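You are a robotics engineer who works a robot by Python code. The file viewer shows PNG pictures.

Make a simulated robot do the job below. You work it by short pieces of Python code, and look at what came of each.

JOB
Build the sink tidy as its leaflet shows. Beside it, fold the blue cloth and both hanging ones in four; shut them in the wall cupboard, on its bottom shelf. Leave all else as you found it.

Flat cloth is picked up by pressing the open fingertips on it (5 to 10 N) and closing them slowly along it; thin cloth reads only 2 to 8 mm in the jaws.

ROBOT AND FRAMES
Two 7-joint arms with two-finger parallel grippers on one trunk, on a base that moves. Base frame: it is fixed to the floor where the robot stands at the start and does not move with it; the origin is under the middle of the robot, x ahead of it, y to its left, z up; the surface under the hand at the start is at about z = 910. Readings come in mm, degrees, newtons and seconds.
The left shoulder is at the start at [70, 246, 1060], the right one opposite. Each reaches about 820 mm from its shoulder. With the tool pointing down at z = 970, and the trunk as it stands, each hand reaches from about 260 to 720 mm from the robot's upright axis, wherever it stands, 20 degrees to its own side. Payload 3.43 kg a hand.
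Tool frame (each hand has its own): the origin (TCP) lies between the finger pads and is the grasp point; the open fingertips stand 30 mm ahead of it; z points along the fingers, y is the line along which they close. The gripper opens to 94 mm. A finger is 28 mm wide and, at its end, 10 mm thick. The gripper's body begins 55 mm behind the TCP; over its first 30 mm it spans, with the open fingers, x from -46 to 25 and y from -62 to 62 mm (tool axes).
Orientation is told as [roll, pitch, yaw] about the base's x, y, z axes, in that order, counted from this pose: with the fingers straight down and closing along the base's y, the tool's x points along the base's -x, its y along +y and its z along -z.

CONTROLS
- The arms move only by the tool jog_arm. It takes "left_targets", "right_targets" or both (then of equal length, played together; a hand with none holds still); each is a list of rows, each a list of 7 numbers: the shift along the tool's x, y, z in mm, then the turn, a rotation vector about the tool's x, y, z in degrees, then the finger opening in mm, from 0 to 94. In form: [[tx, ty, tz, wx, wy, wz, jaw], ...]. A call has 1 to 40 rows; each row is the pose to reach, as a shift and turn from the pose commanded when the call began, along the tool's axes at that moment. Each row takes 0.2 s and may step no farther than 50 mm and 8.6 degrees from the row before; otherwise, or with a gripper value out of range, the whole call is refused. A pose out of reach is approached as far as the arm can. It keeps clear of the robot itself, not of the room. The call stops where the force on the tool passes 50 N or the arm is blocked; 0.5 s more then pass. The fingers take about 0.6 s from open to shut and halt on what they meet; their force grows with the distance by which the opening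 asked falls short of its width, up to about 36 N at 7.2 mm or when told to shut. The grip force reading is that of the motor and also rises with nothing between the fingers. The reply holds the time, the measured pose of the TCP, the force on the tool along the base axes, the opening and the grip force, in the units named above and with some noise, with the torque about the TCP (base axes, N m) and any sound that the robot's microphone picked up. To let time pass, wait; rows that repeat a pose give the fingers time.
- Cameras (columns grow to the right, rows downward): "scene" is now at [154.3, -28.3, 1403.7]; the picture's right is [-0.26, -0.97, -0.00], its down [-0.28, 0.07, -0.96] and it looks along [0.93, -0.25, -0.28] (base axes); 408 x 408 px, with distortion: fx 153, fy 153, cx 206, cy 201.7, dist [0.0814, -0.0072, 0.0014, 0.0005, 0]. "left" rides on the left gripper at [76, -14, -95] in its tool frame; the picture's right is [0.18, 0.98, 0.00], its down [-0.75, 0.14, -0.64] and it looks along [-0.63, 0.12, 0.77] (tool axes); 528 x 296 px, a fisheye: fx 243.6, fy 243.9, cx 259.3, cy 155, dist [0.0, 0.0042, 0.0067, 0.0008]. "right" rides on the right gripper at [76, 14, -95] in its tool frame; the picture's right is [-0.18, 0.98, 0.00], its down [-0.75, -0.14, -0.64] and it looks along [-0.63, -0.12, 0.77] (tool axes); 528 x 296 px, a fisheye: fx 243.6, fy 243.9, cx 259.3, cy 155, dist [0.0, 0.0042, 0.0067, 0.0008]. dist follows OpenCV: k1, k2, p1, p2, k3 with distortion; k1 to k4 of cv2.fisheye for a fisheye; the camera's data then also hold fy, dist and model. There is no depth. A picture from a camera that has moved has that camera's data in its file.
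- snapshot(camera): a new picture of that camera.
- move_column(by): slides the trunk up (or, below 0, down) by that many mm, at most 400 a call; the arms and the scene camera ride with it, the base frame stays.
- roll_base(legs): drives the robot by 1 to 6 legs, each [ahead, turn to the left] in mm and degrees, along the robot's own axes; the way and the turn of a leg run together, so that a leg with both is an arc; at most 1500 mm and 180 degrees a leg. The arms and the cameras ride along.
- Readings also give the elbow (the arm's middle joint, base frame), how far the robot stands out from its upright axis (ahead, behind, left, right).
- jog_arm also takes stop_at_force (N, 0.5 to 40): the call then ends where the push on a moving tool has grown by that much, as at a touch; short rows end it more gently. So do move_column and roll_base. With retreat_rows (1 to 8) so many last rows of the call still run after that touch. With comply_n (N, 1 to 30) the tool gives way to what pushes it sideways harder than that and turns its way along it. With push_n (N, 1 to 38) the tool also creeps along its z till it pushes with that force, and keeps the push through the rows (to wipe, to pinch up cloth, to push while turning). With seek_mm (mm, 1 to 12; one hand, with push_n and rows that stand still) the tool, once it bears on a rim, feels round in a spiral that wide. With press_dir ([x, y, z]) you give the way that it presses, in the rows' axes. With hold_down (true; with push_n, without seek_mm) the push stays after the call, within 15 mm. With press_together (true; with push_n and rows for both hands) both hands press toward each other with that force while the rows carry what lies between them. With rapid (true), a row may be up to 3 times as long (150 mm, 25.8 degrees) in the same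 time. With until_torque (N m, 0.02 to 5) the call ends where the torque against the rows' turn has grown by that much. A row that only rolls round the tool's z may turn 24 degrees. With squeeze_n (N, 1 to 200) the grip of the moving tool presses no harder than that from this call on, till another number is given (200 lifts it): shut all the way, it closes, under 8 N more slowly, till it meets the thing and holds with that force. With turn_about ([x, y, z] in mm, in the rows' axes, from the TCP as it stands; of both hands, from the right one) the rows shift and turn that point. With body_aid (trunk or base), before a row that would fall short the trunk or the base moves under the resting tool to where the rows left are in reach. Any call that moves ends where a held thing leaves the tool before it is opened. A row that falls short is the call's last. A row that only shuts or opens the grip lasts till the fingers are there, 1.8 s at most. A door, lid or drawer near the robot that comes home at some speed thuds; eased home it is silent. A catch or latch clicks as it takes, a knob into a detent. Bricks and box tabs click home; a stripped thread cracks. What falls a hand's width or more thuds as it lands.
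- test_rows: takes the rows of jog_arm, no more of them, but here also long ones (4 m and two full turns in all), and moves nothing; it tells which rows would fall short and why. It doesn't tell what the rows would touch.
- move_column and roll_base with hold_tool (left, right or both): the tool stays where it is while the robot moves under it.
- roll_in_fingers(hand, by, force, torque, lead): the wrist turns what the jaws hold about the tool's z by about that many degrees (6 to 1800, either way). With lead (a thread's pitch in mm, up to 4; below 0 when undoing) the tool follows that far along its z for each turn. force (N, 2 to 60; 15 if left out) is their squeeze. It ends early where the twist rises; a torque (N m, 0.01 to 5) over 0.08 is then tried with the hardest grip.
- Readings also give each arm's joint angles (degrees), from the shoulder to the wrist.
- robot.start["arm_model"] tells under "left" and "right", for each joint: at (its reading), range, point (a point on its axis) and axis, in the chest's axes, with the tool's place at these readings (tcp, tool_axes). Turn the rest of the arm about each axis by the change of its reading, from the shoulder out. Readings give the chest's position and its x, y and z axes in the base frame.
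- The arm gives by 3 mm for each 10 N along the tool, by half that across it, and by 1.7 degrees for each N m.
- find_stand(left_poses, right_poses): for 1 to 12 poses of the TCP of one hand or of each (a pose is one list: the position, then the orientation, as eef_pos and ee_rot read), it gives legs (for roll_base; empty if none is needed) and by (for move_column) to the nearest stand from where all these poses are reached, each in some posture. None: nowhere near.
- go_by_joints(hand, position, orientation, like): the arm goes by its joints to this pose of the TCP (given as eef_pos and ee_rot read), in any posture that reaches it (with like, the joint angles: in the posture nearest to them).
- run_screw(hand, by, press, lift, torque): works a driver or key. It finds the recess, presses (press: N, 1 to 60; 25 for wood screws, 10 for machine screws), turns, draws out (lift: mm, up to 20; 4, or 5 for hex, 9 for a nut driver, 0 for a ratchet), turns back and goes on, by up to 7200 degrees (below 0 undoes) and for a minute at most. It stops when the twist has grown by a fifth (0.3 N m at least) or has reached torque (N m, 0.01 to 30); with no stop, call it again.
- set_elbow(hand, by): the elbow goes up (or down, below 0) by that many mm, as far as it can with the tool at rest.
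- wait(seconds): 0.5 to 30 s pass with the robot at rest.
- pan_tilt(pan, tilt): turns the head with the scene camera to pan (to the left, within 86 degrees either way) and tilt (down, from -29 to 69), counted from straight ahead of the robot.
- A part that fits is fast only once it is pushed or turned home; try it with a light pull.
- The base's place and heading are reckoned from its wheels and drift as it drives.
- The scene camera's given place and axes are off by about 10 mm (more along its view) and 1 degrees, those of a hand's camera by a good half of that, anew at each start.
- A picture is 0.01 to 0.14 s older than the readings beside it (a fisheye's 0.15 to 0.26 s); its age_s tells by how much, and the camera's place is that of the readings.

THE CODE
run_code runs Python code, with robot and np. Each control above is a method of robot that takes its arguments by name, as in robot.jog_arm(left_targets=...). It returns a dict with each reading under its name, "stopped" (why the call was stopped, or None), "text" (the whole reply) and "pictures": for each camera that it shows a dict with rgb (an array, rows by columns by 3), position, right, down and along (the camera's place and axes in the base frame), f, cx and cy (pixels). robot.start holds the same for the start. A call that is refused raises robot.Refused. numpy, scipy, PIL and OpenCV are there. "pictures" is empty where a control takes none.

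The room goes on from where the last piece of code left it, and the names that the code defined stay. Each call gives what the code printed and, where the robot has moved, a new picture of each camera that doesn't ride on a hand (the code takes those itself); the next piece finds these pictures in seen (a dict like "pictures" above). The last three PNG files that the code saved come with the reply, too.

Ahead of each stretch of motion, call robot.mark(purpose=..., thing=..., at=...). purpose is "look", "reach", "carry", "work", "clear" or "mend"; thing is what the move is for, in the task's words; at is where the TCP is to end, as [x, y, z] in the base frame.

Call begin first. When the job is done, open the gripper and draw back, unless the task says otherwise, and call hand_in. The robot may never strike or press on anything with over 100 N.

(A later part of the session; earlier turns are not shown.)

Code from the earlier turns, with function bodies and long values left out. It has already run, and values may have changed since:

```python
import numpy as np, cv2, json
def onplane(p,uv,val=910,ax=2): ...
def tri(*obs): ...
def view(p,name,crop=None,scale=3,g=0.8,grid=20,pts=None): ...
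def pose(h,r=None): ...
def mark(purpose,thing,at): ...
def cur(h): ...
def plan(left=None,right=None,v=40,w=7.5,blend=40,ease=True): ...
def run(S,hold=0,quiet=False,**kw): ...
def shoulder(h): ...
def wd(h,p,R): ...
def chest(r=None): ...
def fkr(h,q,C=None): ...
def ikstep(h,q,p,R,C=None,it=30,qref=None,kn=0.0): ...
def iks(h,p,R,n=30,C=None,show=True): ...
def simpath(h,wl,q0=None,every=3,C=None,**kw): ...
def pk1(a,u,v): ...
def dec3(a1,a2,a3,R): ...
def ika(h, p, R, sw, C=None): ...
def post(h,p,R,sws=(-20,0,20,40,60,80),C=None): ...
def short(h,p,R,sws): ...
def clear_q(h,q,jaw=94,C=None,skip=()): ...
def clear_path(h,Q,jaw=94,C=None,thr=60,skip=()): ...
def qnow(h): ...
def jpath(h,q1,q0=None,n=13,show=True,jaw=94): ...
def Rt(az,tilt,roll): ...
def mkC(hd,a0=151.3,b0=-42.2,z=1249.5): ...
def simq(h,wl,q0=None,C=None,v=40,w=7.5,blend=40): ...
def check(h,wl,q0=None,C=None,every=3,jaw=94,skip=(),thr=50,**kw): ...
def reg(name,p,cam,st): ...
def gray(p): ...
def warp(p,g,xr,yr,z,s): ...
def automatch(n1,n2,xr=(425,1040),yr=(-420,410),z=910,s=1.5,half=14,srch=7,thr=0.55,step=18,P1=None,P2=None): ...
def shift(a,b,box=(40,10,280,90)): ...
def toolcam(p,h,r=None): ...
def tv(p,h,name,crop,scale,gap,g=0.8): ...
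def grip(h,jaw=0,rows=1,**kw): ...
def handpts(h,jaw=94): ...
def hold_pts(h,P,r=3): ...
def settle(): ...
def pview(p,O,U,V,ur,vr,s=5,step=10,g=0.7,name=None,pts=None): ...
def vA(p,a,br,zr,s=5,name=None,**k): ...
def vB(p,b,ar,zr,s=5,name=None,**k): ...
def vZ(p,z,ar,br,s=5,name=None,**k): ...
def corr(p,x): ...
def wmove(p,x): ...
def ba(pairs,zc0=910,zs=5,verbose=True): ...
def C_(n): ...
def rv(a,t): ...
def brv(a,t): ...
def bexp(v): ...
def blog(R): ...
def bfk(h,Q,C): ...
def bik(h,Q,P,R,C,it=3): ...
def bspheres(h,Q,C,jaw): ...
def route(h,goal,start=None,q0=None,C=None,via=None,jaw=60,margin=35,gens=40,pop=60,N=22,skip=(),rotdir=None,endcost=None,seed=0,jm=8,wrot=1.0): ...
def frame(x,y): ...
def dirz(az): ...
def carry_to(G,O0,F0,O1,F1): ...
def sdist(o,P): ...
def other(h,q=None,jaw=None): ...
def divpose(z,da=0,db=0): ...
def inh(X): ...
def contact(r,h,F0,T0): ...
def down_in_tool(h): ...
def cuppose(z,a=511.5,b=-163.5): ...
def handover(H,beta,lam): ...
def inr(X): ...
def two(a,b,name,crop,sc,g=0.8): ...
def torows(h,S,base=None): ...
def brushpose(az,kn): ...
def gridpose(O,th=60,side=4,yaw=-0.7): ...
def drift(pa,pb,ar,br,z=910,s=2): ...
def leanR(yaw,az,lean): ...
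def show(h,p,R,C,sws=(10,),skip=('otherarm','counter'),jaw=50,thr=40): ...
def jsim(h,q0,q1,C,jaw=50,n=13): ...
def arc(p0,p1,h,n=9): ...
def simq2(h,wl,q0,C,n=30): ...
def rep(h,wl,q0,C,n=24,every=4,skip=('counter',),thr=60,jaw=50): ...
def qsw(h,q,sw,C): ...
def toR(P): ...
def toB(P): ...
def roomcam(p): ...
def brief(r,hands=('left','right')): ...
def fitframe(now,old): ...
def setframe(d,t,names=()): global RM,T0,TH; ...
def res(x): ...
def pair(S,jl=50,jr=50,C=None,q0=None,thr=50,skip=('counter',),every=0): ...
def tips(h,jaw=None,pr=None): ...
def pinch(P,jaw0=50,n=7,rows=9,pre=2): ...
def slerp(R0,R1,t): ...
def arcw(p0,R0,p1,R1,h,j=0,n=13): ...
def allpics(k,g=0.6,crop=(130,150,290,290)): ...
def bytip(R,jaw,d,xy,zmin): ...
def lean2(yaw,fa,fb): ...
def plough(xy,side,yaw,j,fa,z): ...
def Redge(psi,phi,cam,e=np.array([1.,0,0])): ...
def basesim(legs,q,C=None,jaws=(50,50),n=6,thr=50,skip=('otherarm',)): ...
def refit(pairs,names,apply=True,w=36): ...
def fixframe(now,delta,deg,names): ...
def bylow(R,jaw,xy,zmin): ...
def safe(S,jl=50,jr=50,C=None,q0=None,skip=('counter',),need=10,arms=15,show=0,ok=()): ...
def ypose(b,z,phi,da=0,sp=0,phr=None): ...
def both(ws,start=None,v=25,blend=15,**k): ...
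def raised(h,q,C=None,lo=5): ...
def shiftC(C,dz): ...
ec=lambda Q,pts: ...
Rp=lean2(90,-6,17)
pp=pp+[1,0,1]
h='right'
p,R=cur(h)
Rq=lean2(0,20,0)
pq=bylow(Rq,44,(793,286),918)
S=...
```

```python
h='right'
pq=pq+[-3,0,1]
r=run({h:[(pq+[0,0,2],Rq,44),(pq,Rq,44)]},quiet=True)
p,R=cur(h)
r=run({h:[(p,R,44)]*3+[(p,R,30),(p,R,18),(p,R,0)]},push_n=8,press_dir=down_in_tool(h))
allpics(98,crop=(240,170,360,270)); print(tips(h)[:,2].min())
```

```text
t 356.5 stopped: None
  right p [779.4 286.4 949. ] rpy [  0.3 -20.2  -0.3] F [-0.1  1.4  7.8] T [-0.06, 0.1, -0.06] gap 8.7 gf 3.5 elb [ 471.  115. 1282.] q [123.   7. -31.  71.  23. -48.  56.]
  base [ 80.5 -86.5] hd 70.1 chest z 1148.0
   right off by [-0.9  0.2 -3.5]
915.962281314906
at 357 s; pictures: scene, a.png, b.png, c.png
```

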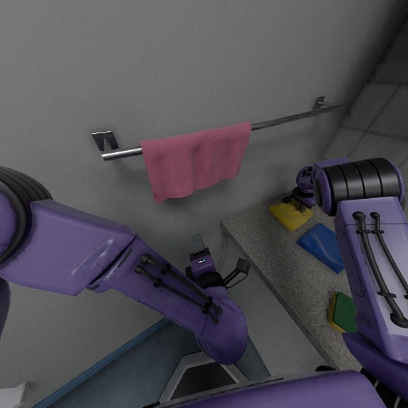

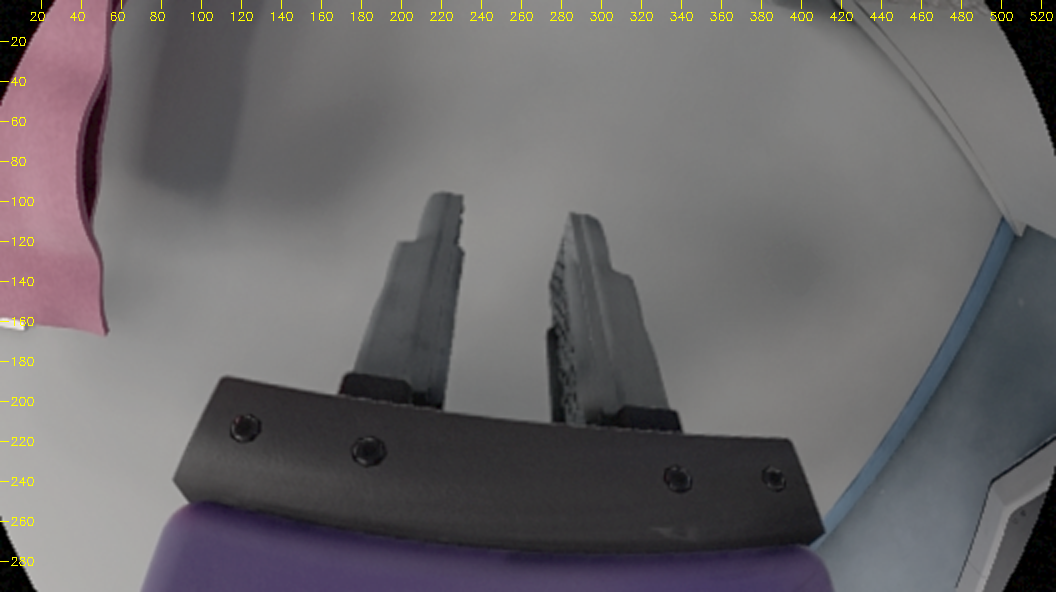

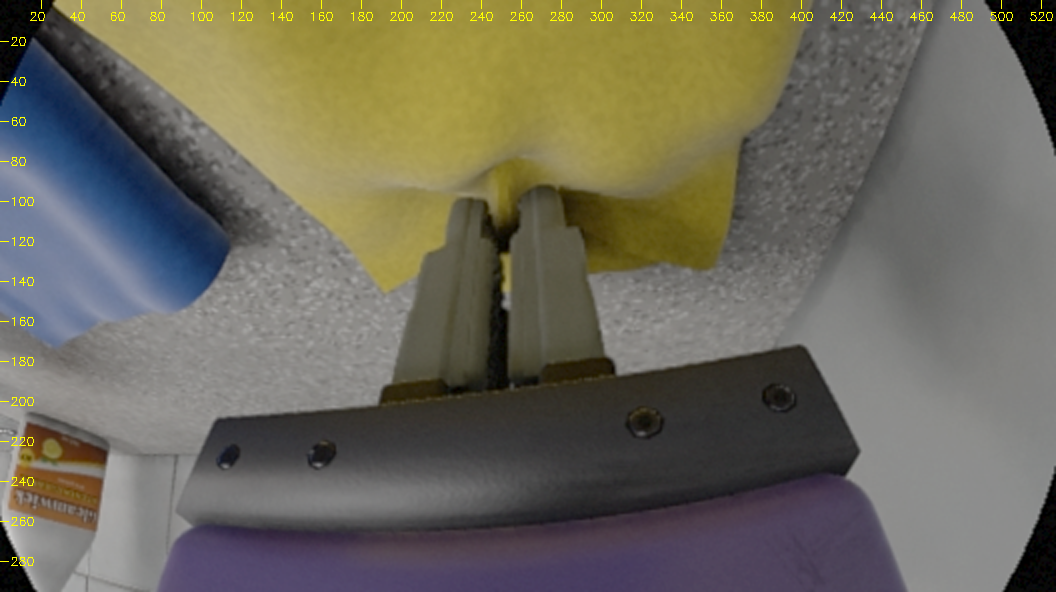

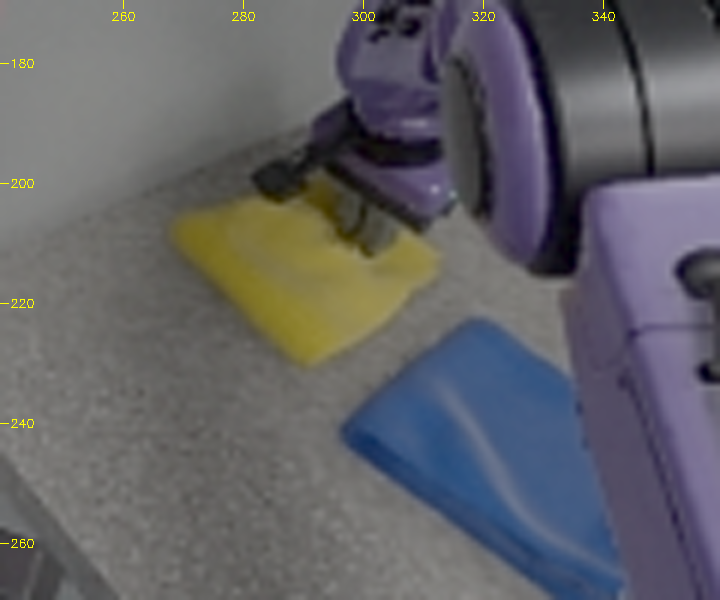

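```python
h='right'
f=lambda a,z,b=287:(bylow(Rq,8,(a,b),z),Rq,0)
p,R=cur(h)
S={h:[(p,R,0),f(787,924),f(778,941),f(762,960),f(748,972)]}
if safe(S):
    r=run(S); allpics(99,crop=(240,170,360,270))
    view(C_('s99'),'a.png',crop=(255,175,325,240),scale=13,g=0.6,grid=10)
```

```text
right 5 rows, end q [133, 0, -31, 79, 23, -52, 58] elb [ 430.  104. 1326.] err 0.000 {}
  arms apart 123 at 4
   every row is in reach
t 358.0 stopped: None
  right p [738.3 286.1 999.9] rpy [ -0.2 -20.1   0.3] F [ 0.2  1.  -0.1] T [-0.12, -0.03, -0.11] gap 4.3 gf 25.6 elb [ 431.  106. 1325.] q [132.   0. -31.  80.  23. -51.  58.]
  base [ 80.5 -86.5] hd 70.1 chest z 1148.0
   right off by [ 0.5 -0.9 -5.1]
at 358 s; pictures: scene, b.png, c.png, a.png
```

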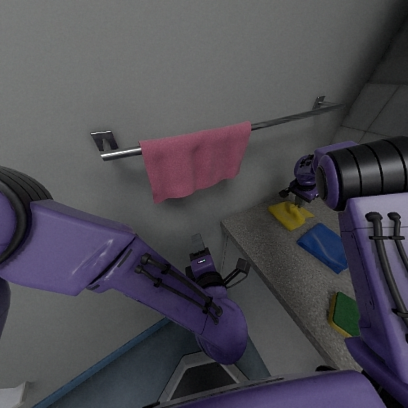

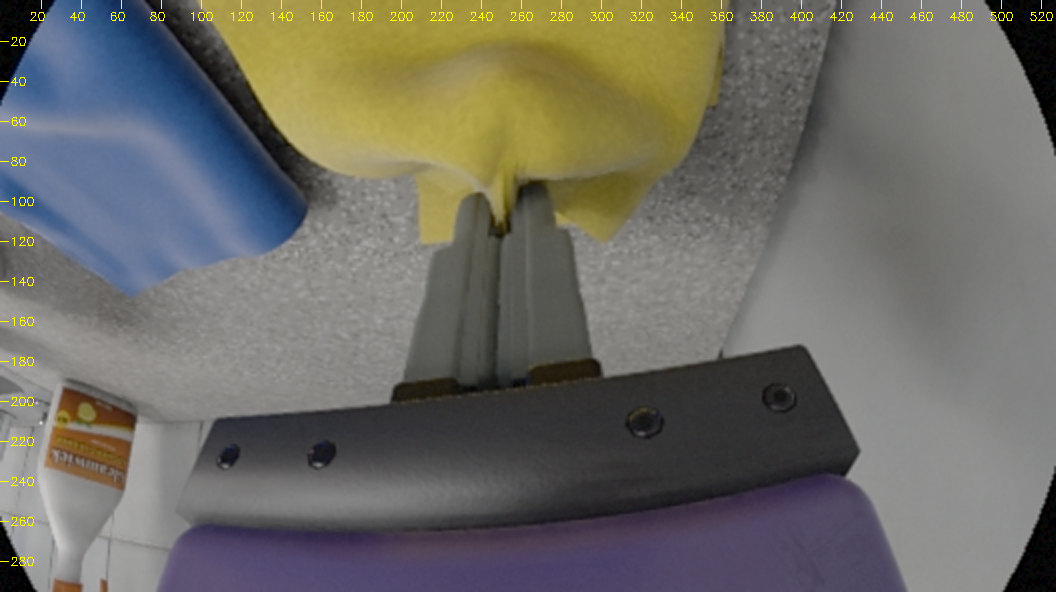

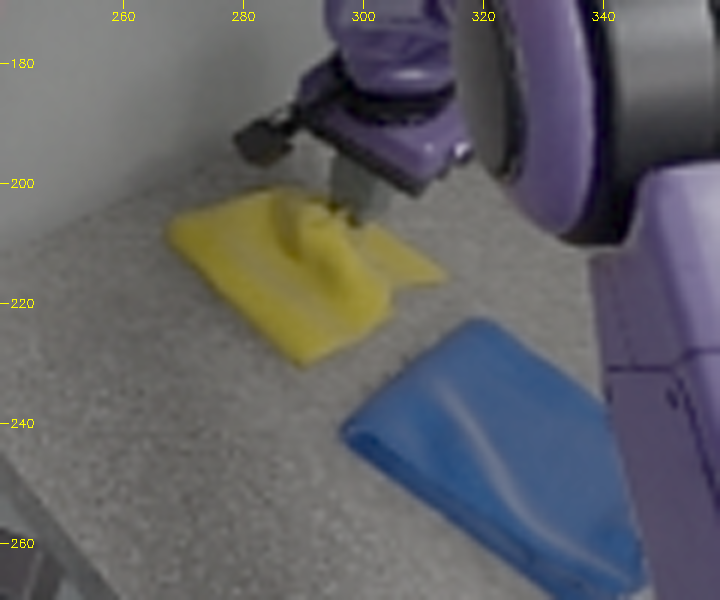

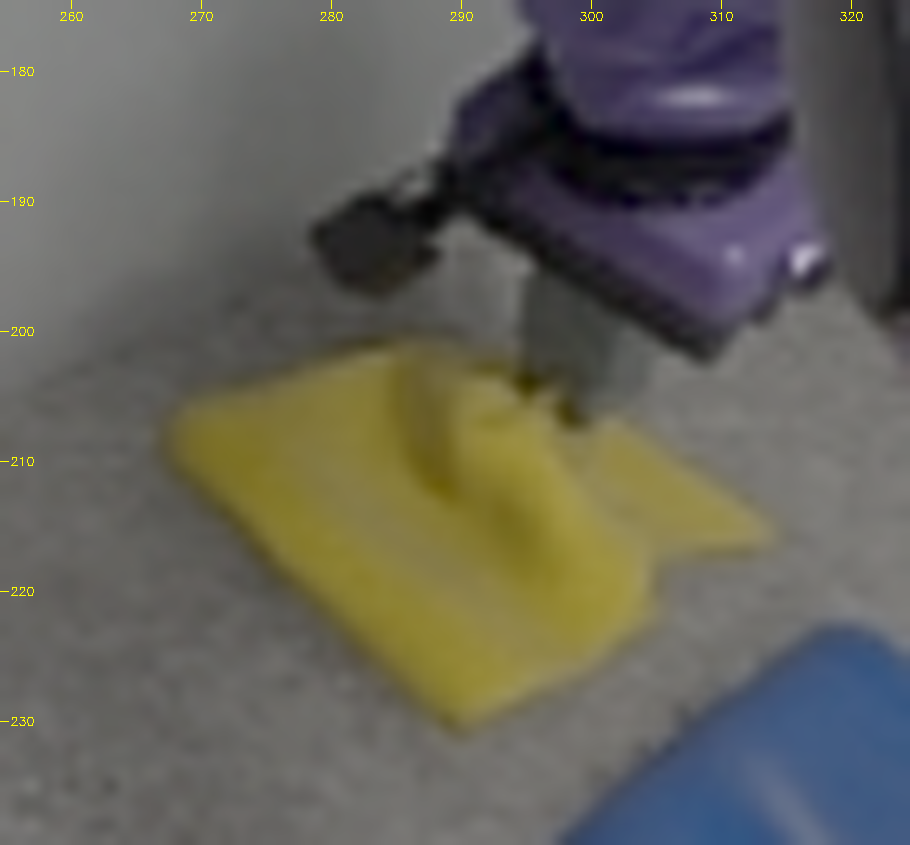

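```python
Rc,Sc=C_('r99'),C_('s99')
print(tri((Rc,(210,121)),(Sc,(314.5,216.3))))
print(onplane(Rc,np.array([(210,121),(304,120),(359,51)],float),915),onplane(Sc,np.array([(314.5,216.3),(305,217),(305,221)],float),915))
view(Rc,'a.png',crop=(90,0,390,150),scale=5,g=0.8)
vZ(Sc,916,(600,880),(170,410),s=3.2,g=0.6,name='b.png')
```

```text
(array([809. , 231.7, 914.2]), [[-0.5, -3.4], [0.6, -0.5]])
[[813.2 230.8 915. ]
 [835.  322.3 915. ]
 [754.8 369.4 915. ]] [[802.9 230.6 915. ]
 [763.7 247.  915. ]
 [742.9 231.5 915. ]]
at 358 s; pictures: a.png, b.png
```

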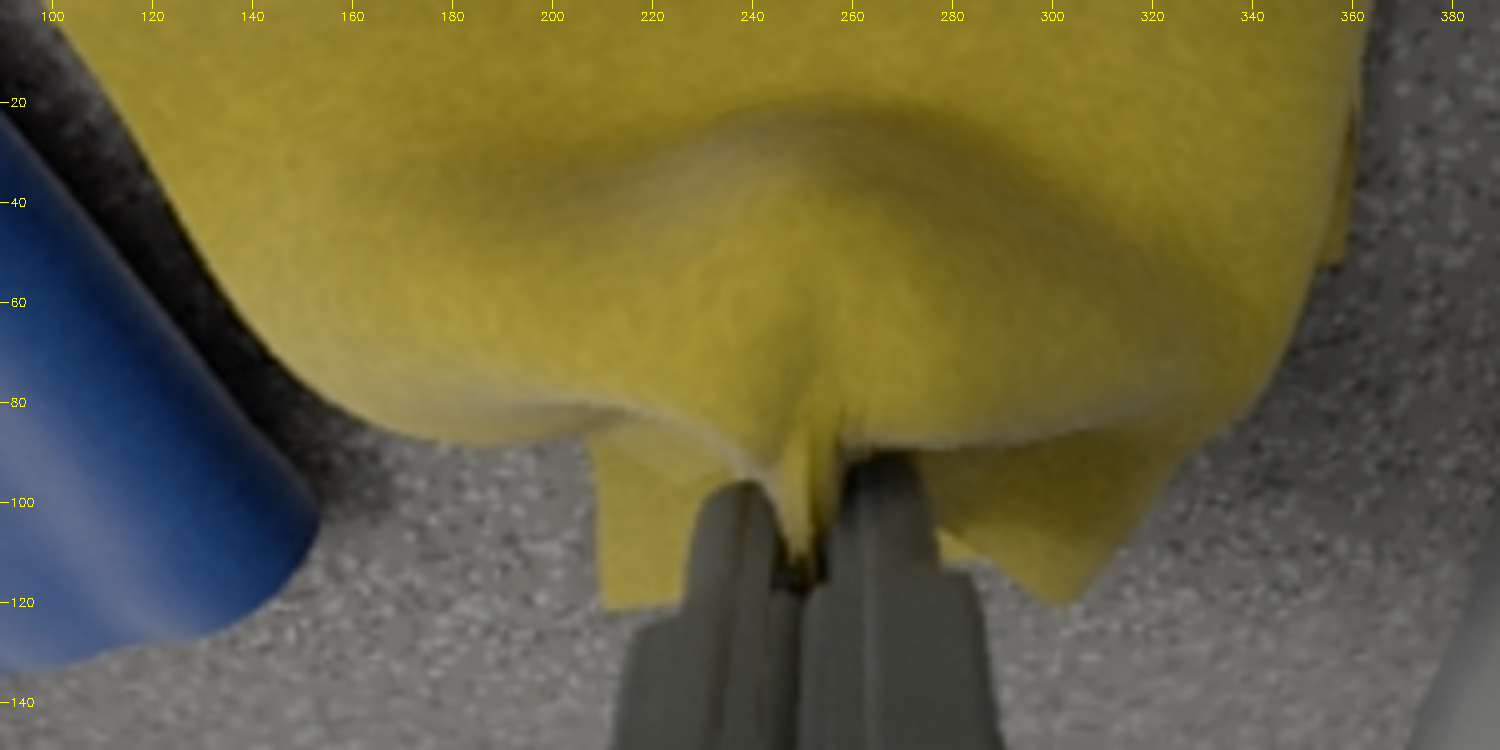

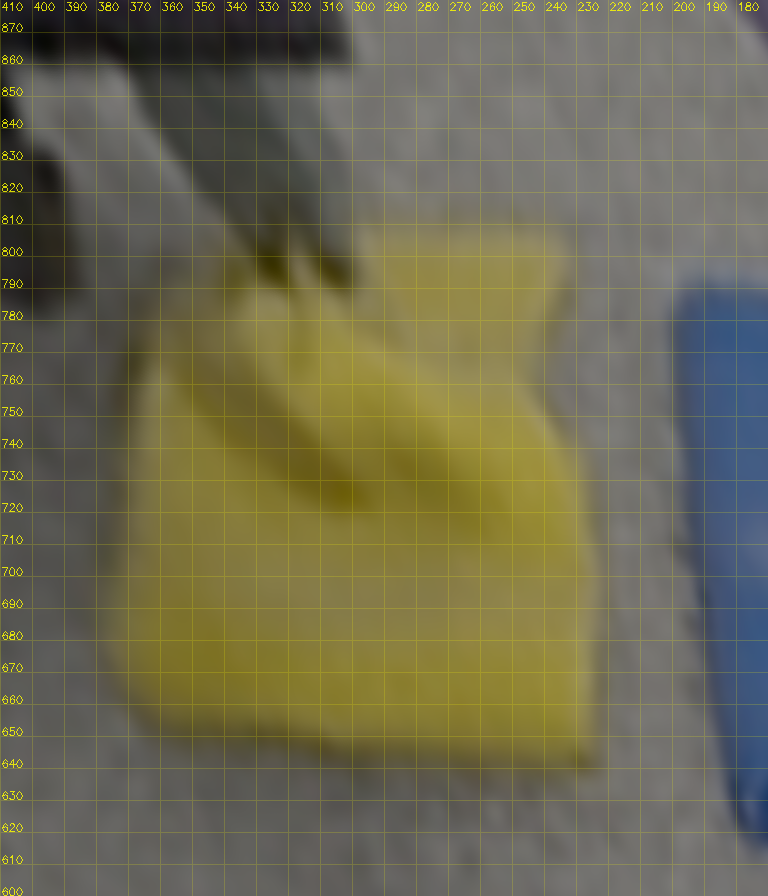

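```python
h='right'
S=plan(right=[f(715,1000,290),f(672,1020,292),f(642,1022,292)],v=22,blend=10)
if safe(S):
    r=run(S); allpics(100,crop=(240,170,360,270))
    view(C_('s100'),'a.png',crop=(250,170,325,245),scale=12,g=0.6,grid=10)
    vZ(C_('s100'),916,(580,860),(170,410),s=3.2,g=0.6,name='c.png')
```

```text
right 8 rows, end q [146, -15, -26, 95, 27, -55, 65] elb [ 342.   83. 1369.] err 0.000 {}
  arms apart 112 at 7
   every row is in reach
t 360.1 stopped: None
  right p [ 632.4  292.5 1055.7] rpy [ -0.  -19.6  -0.3] F [0.6 0.6 0.2] T [-0.08, 0.04, -0.08] gap 4.2 gf 25.5 elb [ 350.   77. 1373.] q [147. -12. -24.  94.  23. -56.  68.]
  base [ 80.5 -86.5] hd 70.1 chest z 1148.2
at 360 s; pictures: scene, b.png, a.png, c.png
```

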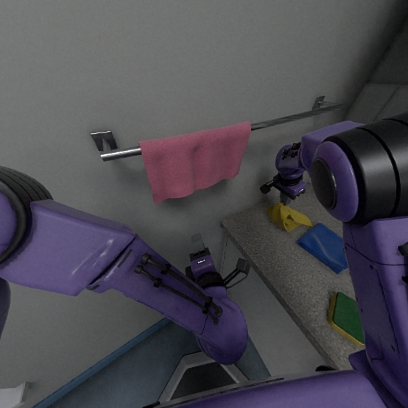

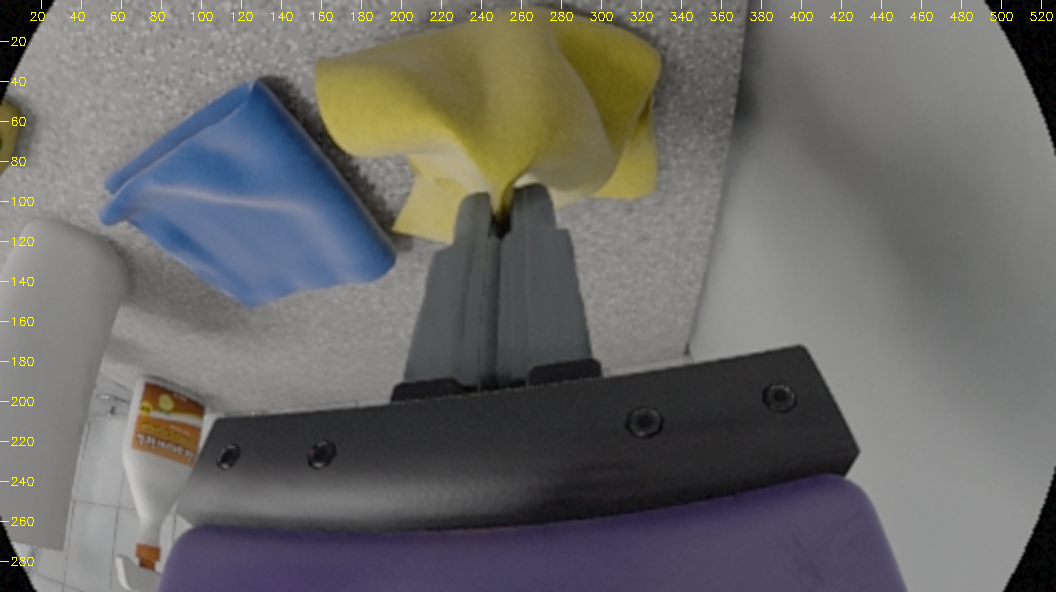

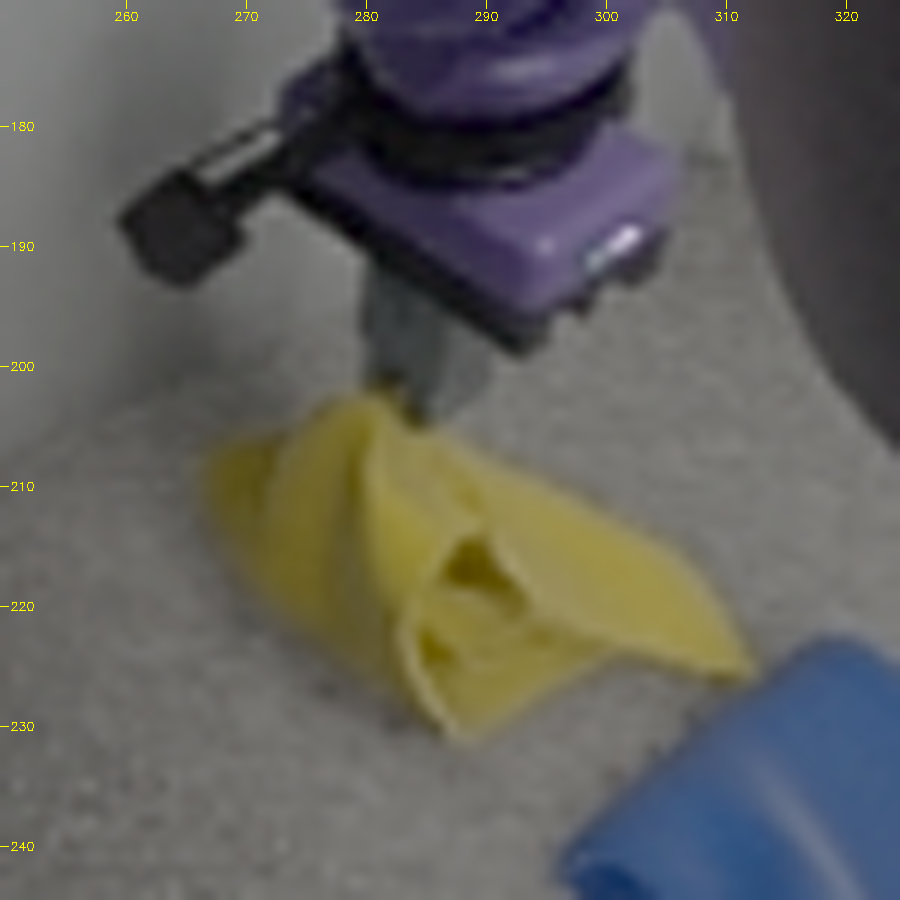

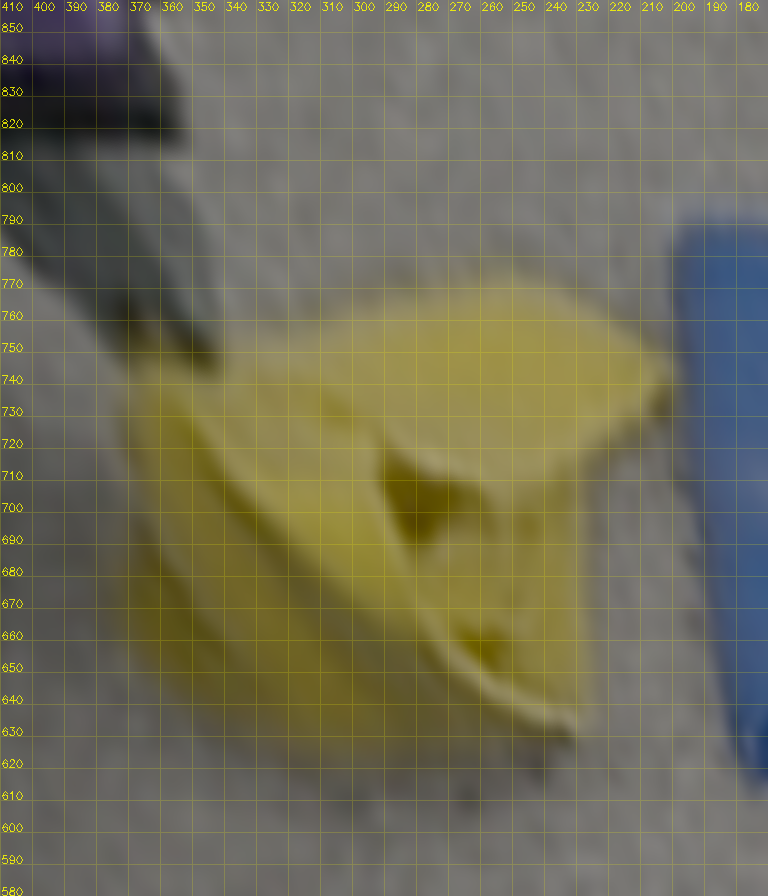

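```python
h='right'
S=plan(right=[f(610,1013,290),f(580,995,288)],v=20,blend=10)
if safe(S):
    r=run(S); allpics(101,crop=(240,170,360,270))
    view(C_('s101'),'a.png',crop=(245,175,320,250),scale=12,g=0.6,grid=10)
    vZ(C_('s101'),916,(540,820),(170,410),s=3.2,g=0.6,name='c.png')
```

```text
right 6 rows, end q [151, -20, -18, 104, 25, -50, 71] elb [ 306.   75. 1374.] err 0.000 {'pink': (28, 'wrist', 5)}
  arms apart 107 at 5
   every row is in reach
t 361.8 stopped: None
  right p [ 569.9  288.4 1028.7] rpy [ -0.2 -20.1   0.2] F [0.7 1.1 0. ] T [-0.16, 0.03, -0.11] gap 4.2 gf 24.9 elb [ 333.   61. 1386.] q [153. -14. -13. 104.  12. -50.  80.]
  base [ 80.5 -86.5] hd 70.1 chest z 1147.6
at 362 s; pictures: scene, b.png, a.png, c.png
```

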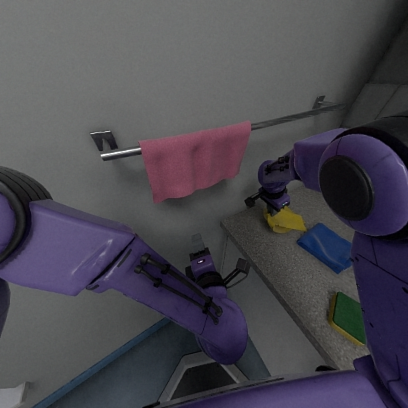

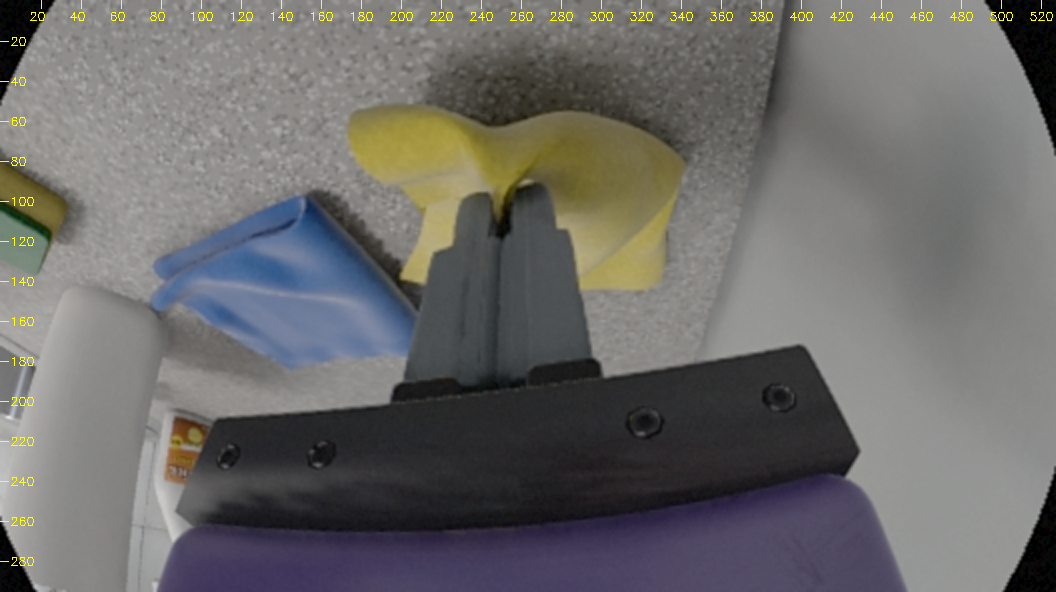

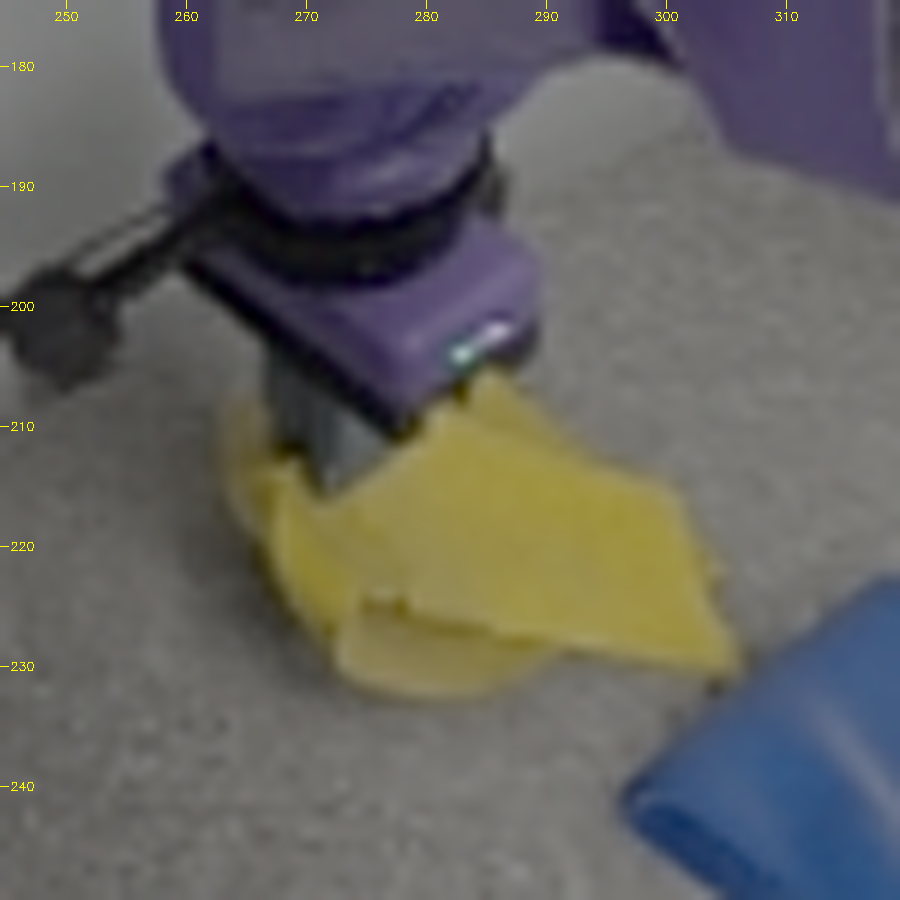

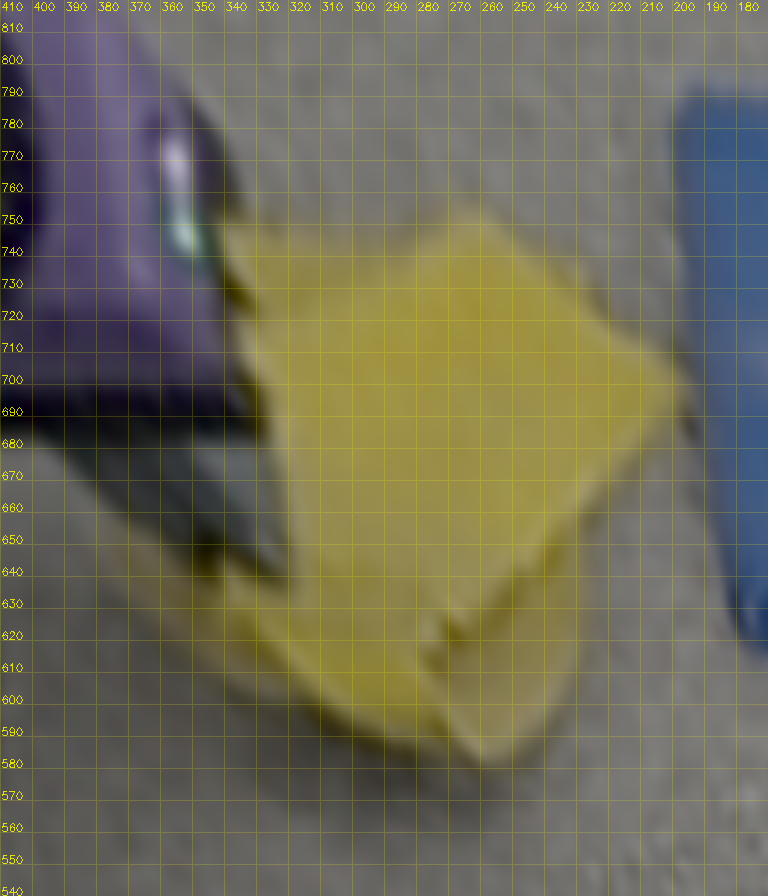

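```python
Rc,Sc=C_('r101'),C_('s101')
view(Rc,'a.png',crop=(150,35,370,175),scale=7,g=1.0)
view(Sc,'b.png',crop=(255,195,315,240),scale=18,g=1.0,grid=10)
print(Rc['position'])
print(onplane(Rc,np.array([(342,80),(327,143),(200,138),(332,115)],float),918))
print(tri((Rc,(200,138)),(Sc,(306,230.5))),tri((Rc,(342,80)),(Sc,(263,210))))
```

```text
[ 469.6  302.1 1094.4]
[[642.3 369.3 918. ]
 [759.8 360.  918. ]
 [703.8 197.3 918. ]
 [698.1 362.2 918. ]]
(array([702.9, 196.5, 915.9]), [[-0.7, -1.6], [0.3, -0.5]]) (array([627.6, 363.6, 927.4]), [[-1.6, -3.9], [0.4, -0.8]])
at 362 s; pictures: a.png, b.png
```

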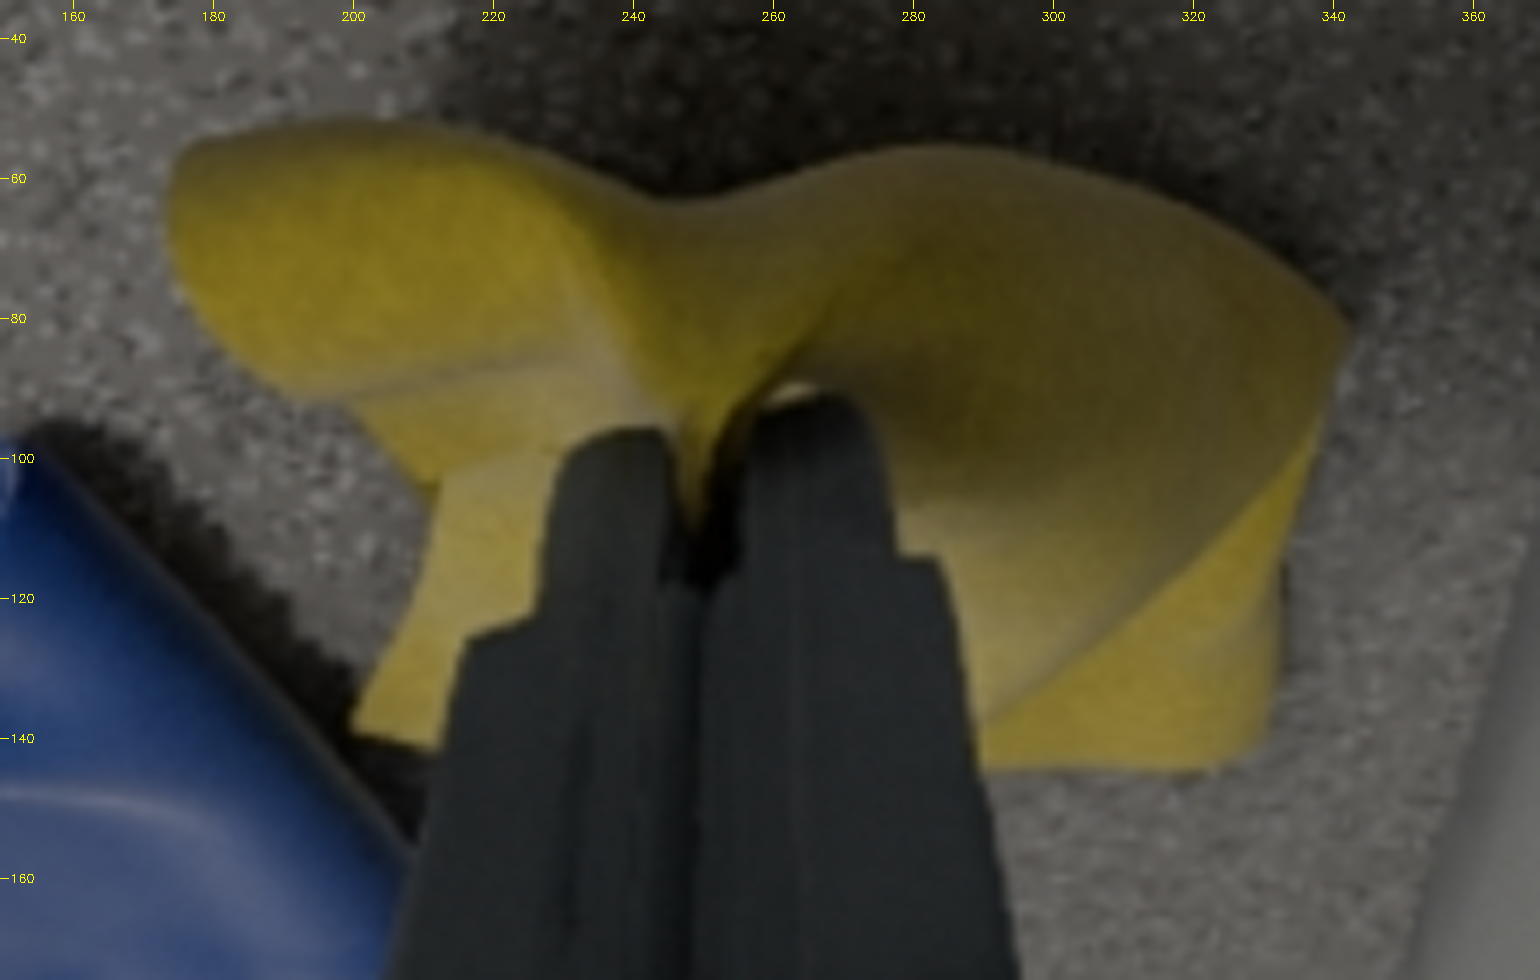

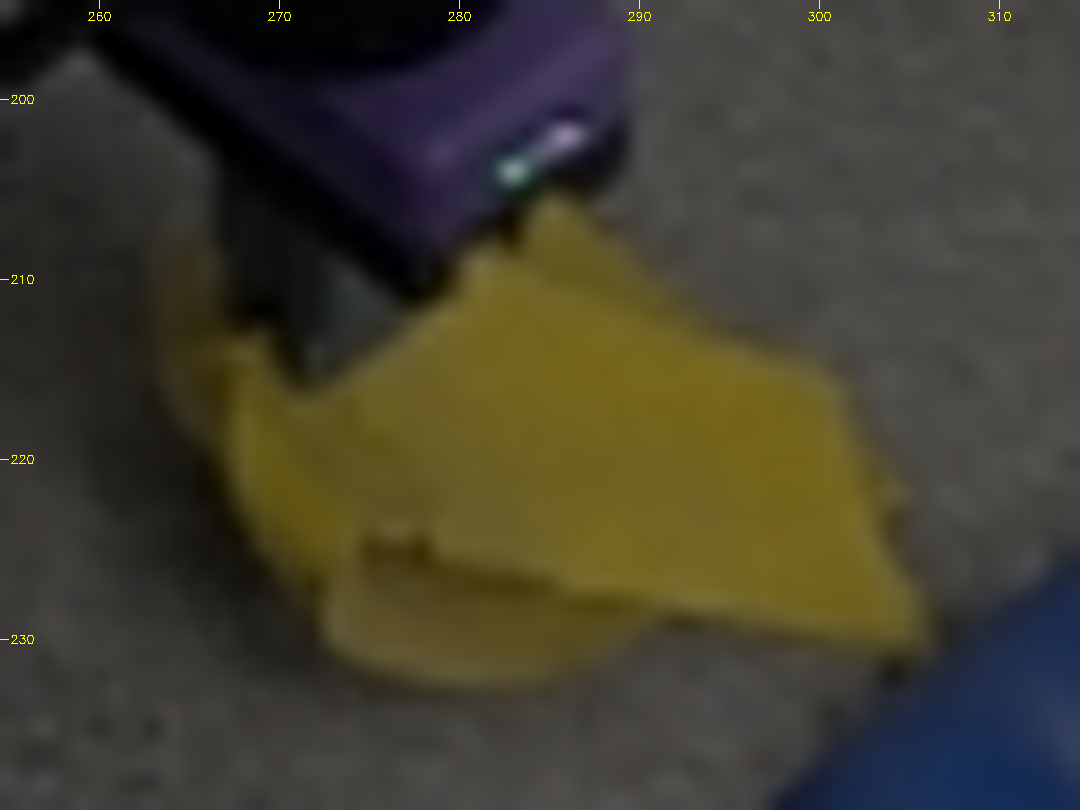

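```python
h='right'
S=plan(right=[f(625,1000,298),f(675,982,300),f(712,957,296),f(735,940,291)],v=20,blend=10)
if safe(S):
    r=run(S); allpics(102,crop=(240,170,360,270))
    view(C_('s102'),'a.png',crop=(250,175,325,245),scale=12,g=0.7,grid=10)
    vZ(C_('s102'),916,(580,860),(170,410),s=3.2,g=0.6,name='c.png')
```

```text
right 11 rows, end q [134, 5, -22, 82, 7, -47, 68] elb [ 451.   94. 1326.] err 0.000 {'pink': (36, 'wrist', 0)}
  arms apart 118 at 0
   every row is in reach
t 364.7 stopped: None
  right p [724.1 291.2 973.1] rpy [  0.1 -20.1   0.1] F [0.3 0.4 1.4] T [-0.04, 0.1, -0.05] gap 4.2 gf 24.8 elb [ 450.   95. 1326.] q [134.   5. -22.  82.   8. -47.  68.]
  base [ 80.5 -86.5] hd 70.1 chest z 1147.6
at 365 s; pictures: scene, b.png, a.png, c.png
```

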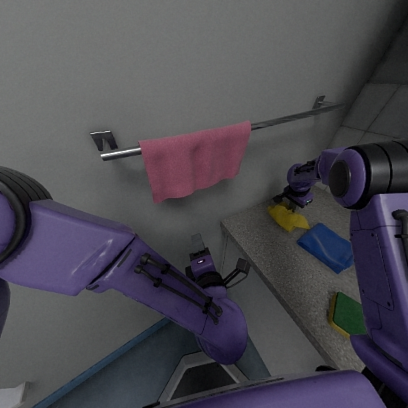

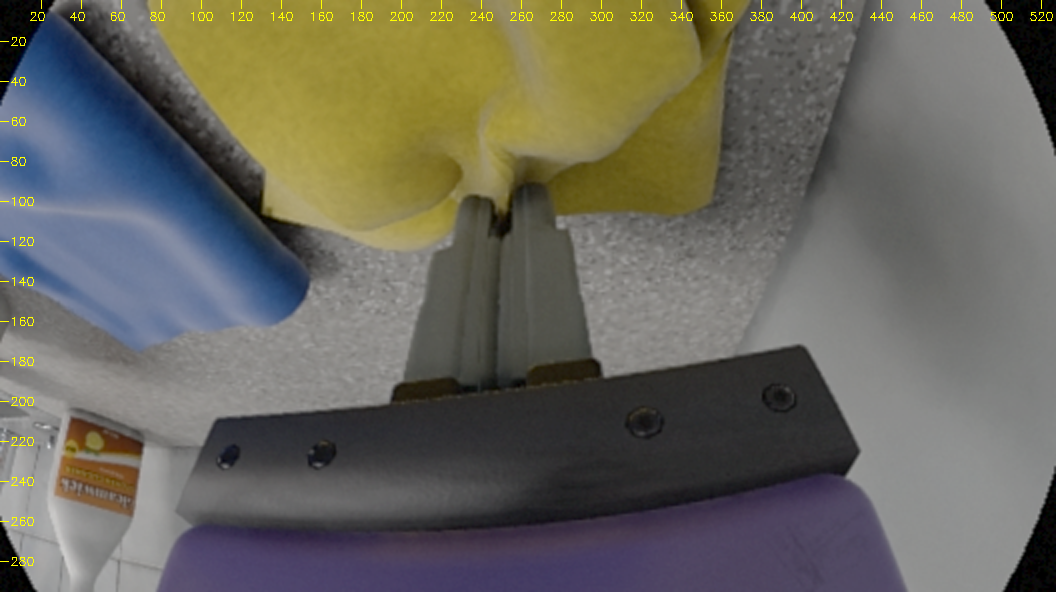

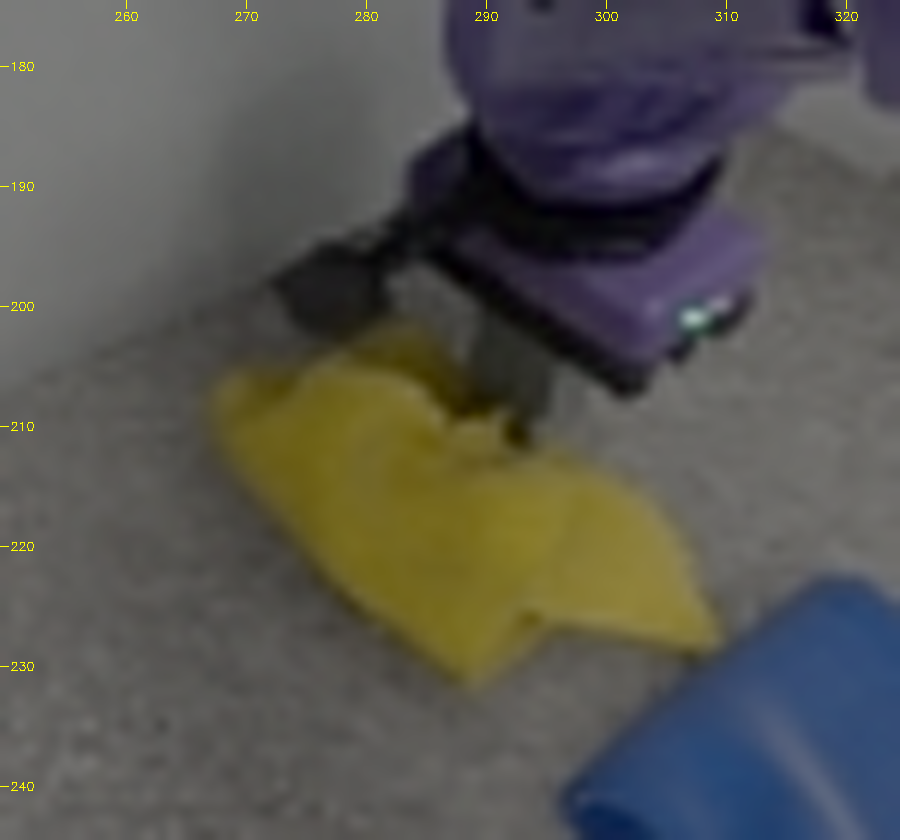

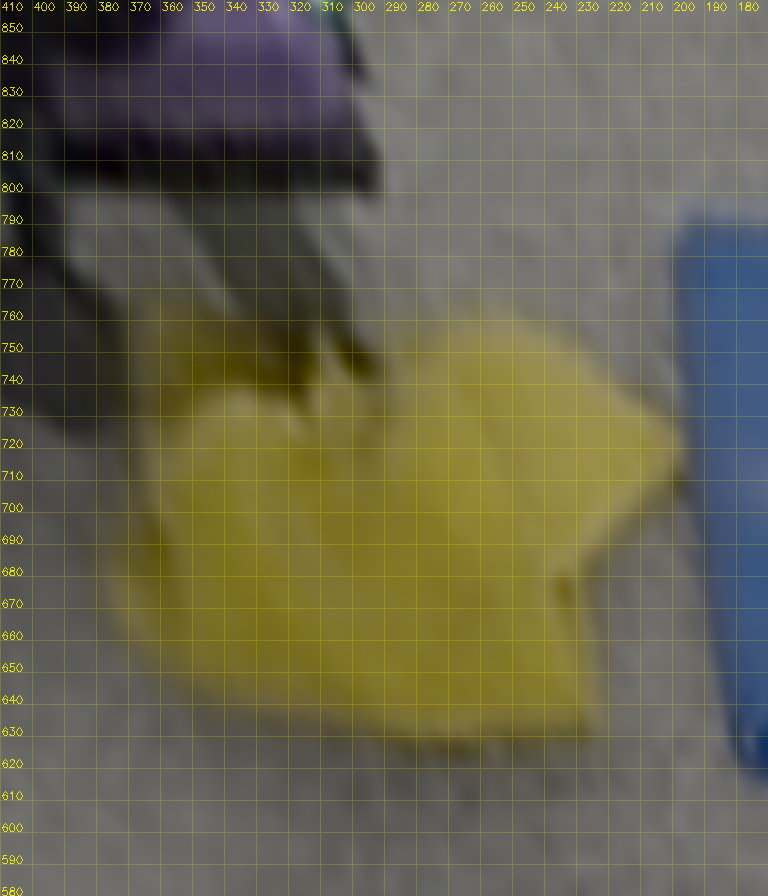

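```python
h='right'
g=lambda a,z,b,fa:(bylow(lean2(0,fa,0),8,(a,b),z),lean2(0,fa,0),0)
S=plan(right=[g(695,985,298,20),g(640,1015,302,22),g(580,1000,303,25),g(535,965,300,28),g(518,945,297,28)],v=28,blend=10)
if safe(S):
    mark('mend','yellow cloth',S[h][-1][0])
    r=run(S); allpics(103,crop=(210,170,360,290))
    view(C_('s103'),'a.png',crop=(225,185,320,270),scale=11,g=0.7,grid=10)
    vZ(C_('s103'),916,(440,800),(170,410),s=2.6,g=0.6,name='c.png')
```

```text
right 12 rows, end q [151, -23, -3, 109, 0, -41, 100] elb [ 287.   79. 1366.] err 0.000 {'leftwall': (44, 'grip', 6), 'pink': (-19, 'wrist', 8)}
  arms apart 82 at 11
   every row is in reach
at 365 s; pictures: scene
```

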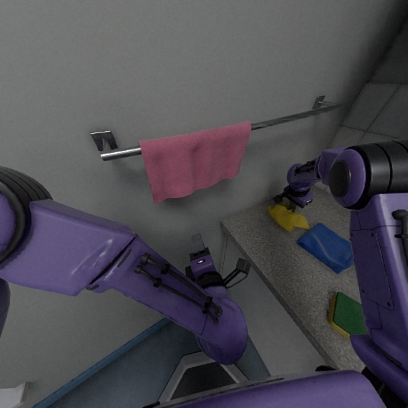

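```python
g=lambda a,z,b,fa,fb:(bylow(lean2(0,fa,fb),8,(a,b),z),lean2(0,fa,fb),0)
S=plan(right=[g(695,985,298,20,4),g(640,1015,302,20,9),g(580,1000,303,18,14),g(535,965,300,18,16),g(518,945,297,18,16)],v=28,blend=10)
if safe(S):
    mark('mend','yellow cloth',S[h][-1][0])
    r=run(S); allpics(103,crop=(210,170,360,290))
    view(C_('s103'),'a.png',crop=(225,185,320,270),scale=11,g=0.7,grid=10)
    vZ(C_('s103'),916,(440,800),(170,410),s=2.6,g=0.6,name='c.png')
```

```text
right 12 rows, end q [157, -14, -4, 120, 12, -20, 72] elb [ 321.   45. 1396.] err 0.000 {'pink': (41, 'wrist', 9)}
  arms apart 99 at 11
   every row is in reach
t 367.8 stopped: None
  right p [509.4 288.9 979.8] rpy [ 16.  -17.3  -2.4] F [1.1 0.3 1.1] T [-0.13, 0.16, -0.02] gap 4.2 gf 24.5 elb [ 323.   45. 1396.] q [157. -14.  -4. 120.  11. -20.  73.]
  base [ 80.5 -86.5] hd 70.1 chest z 1148.0
at 368 s; pictures: scene, b.png, a.png, c.png
```

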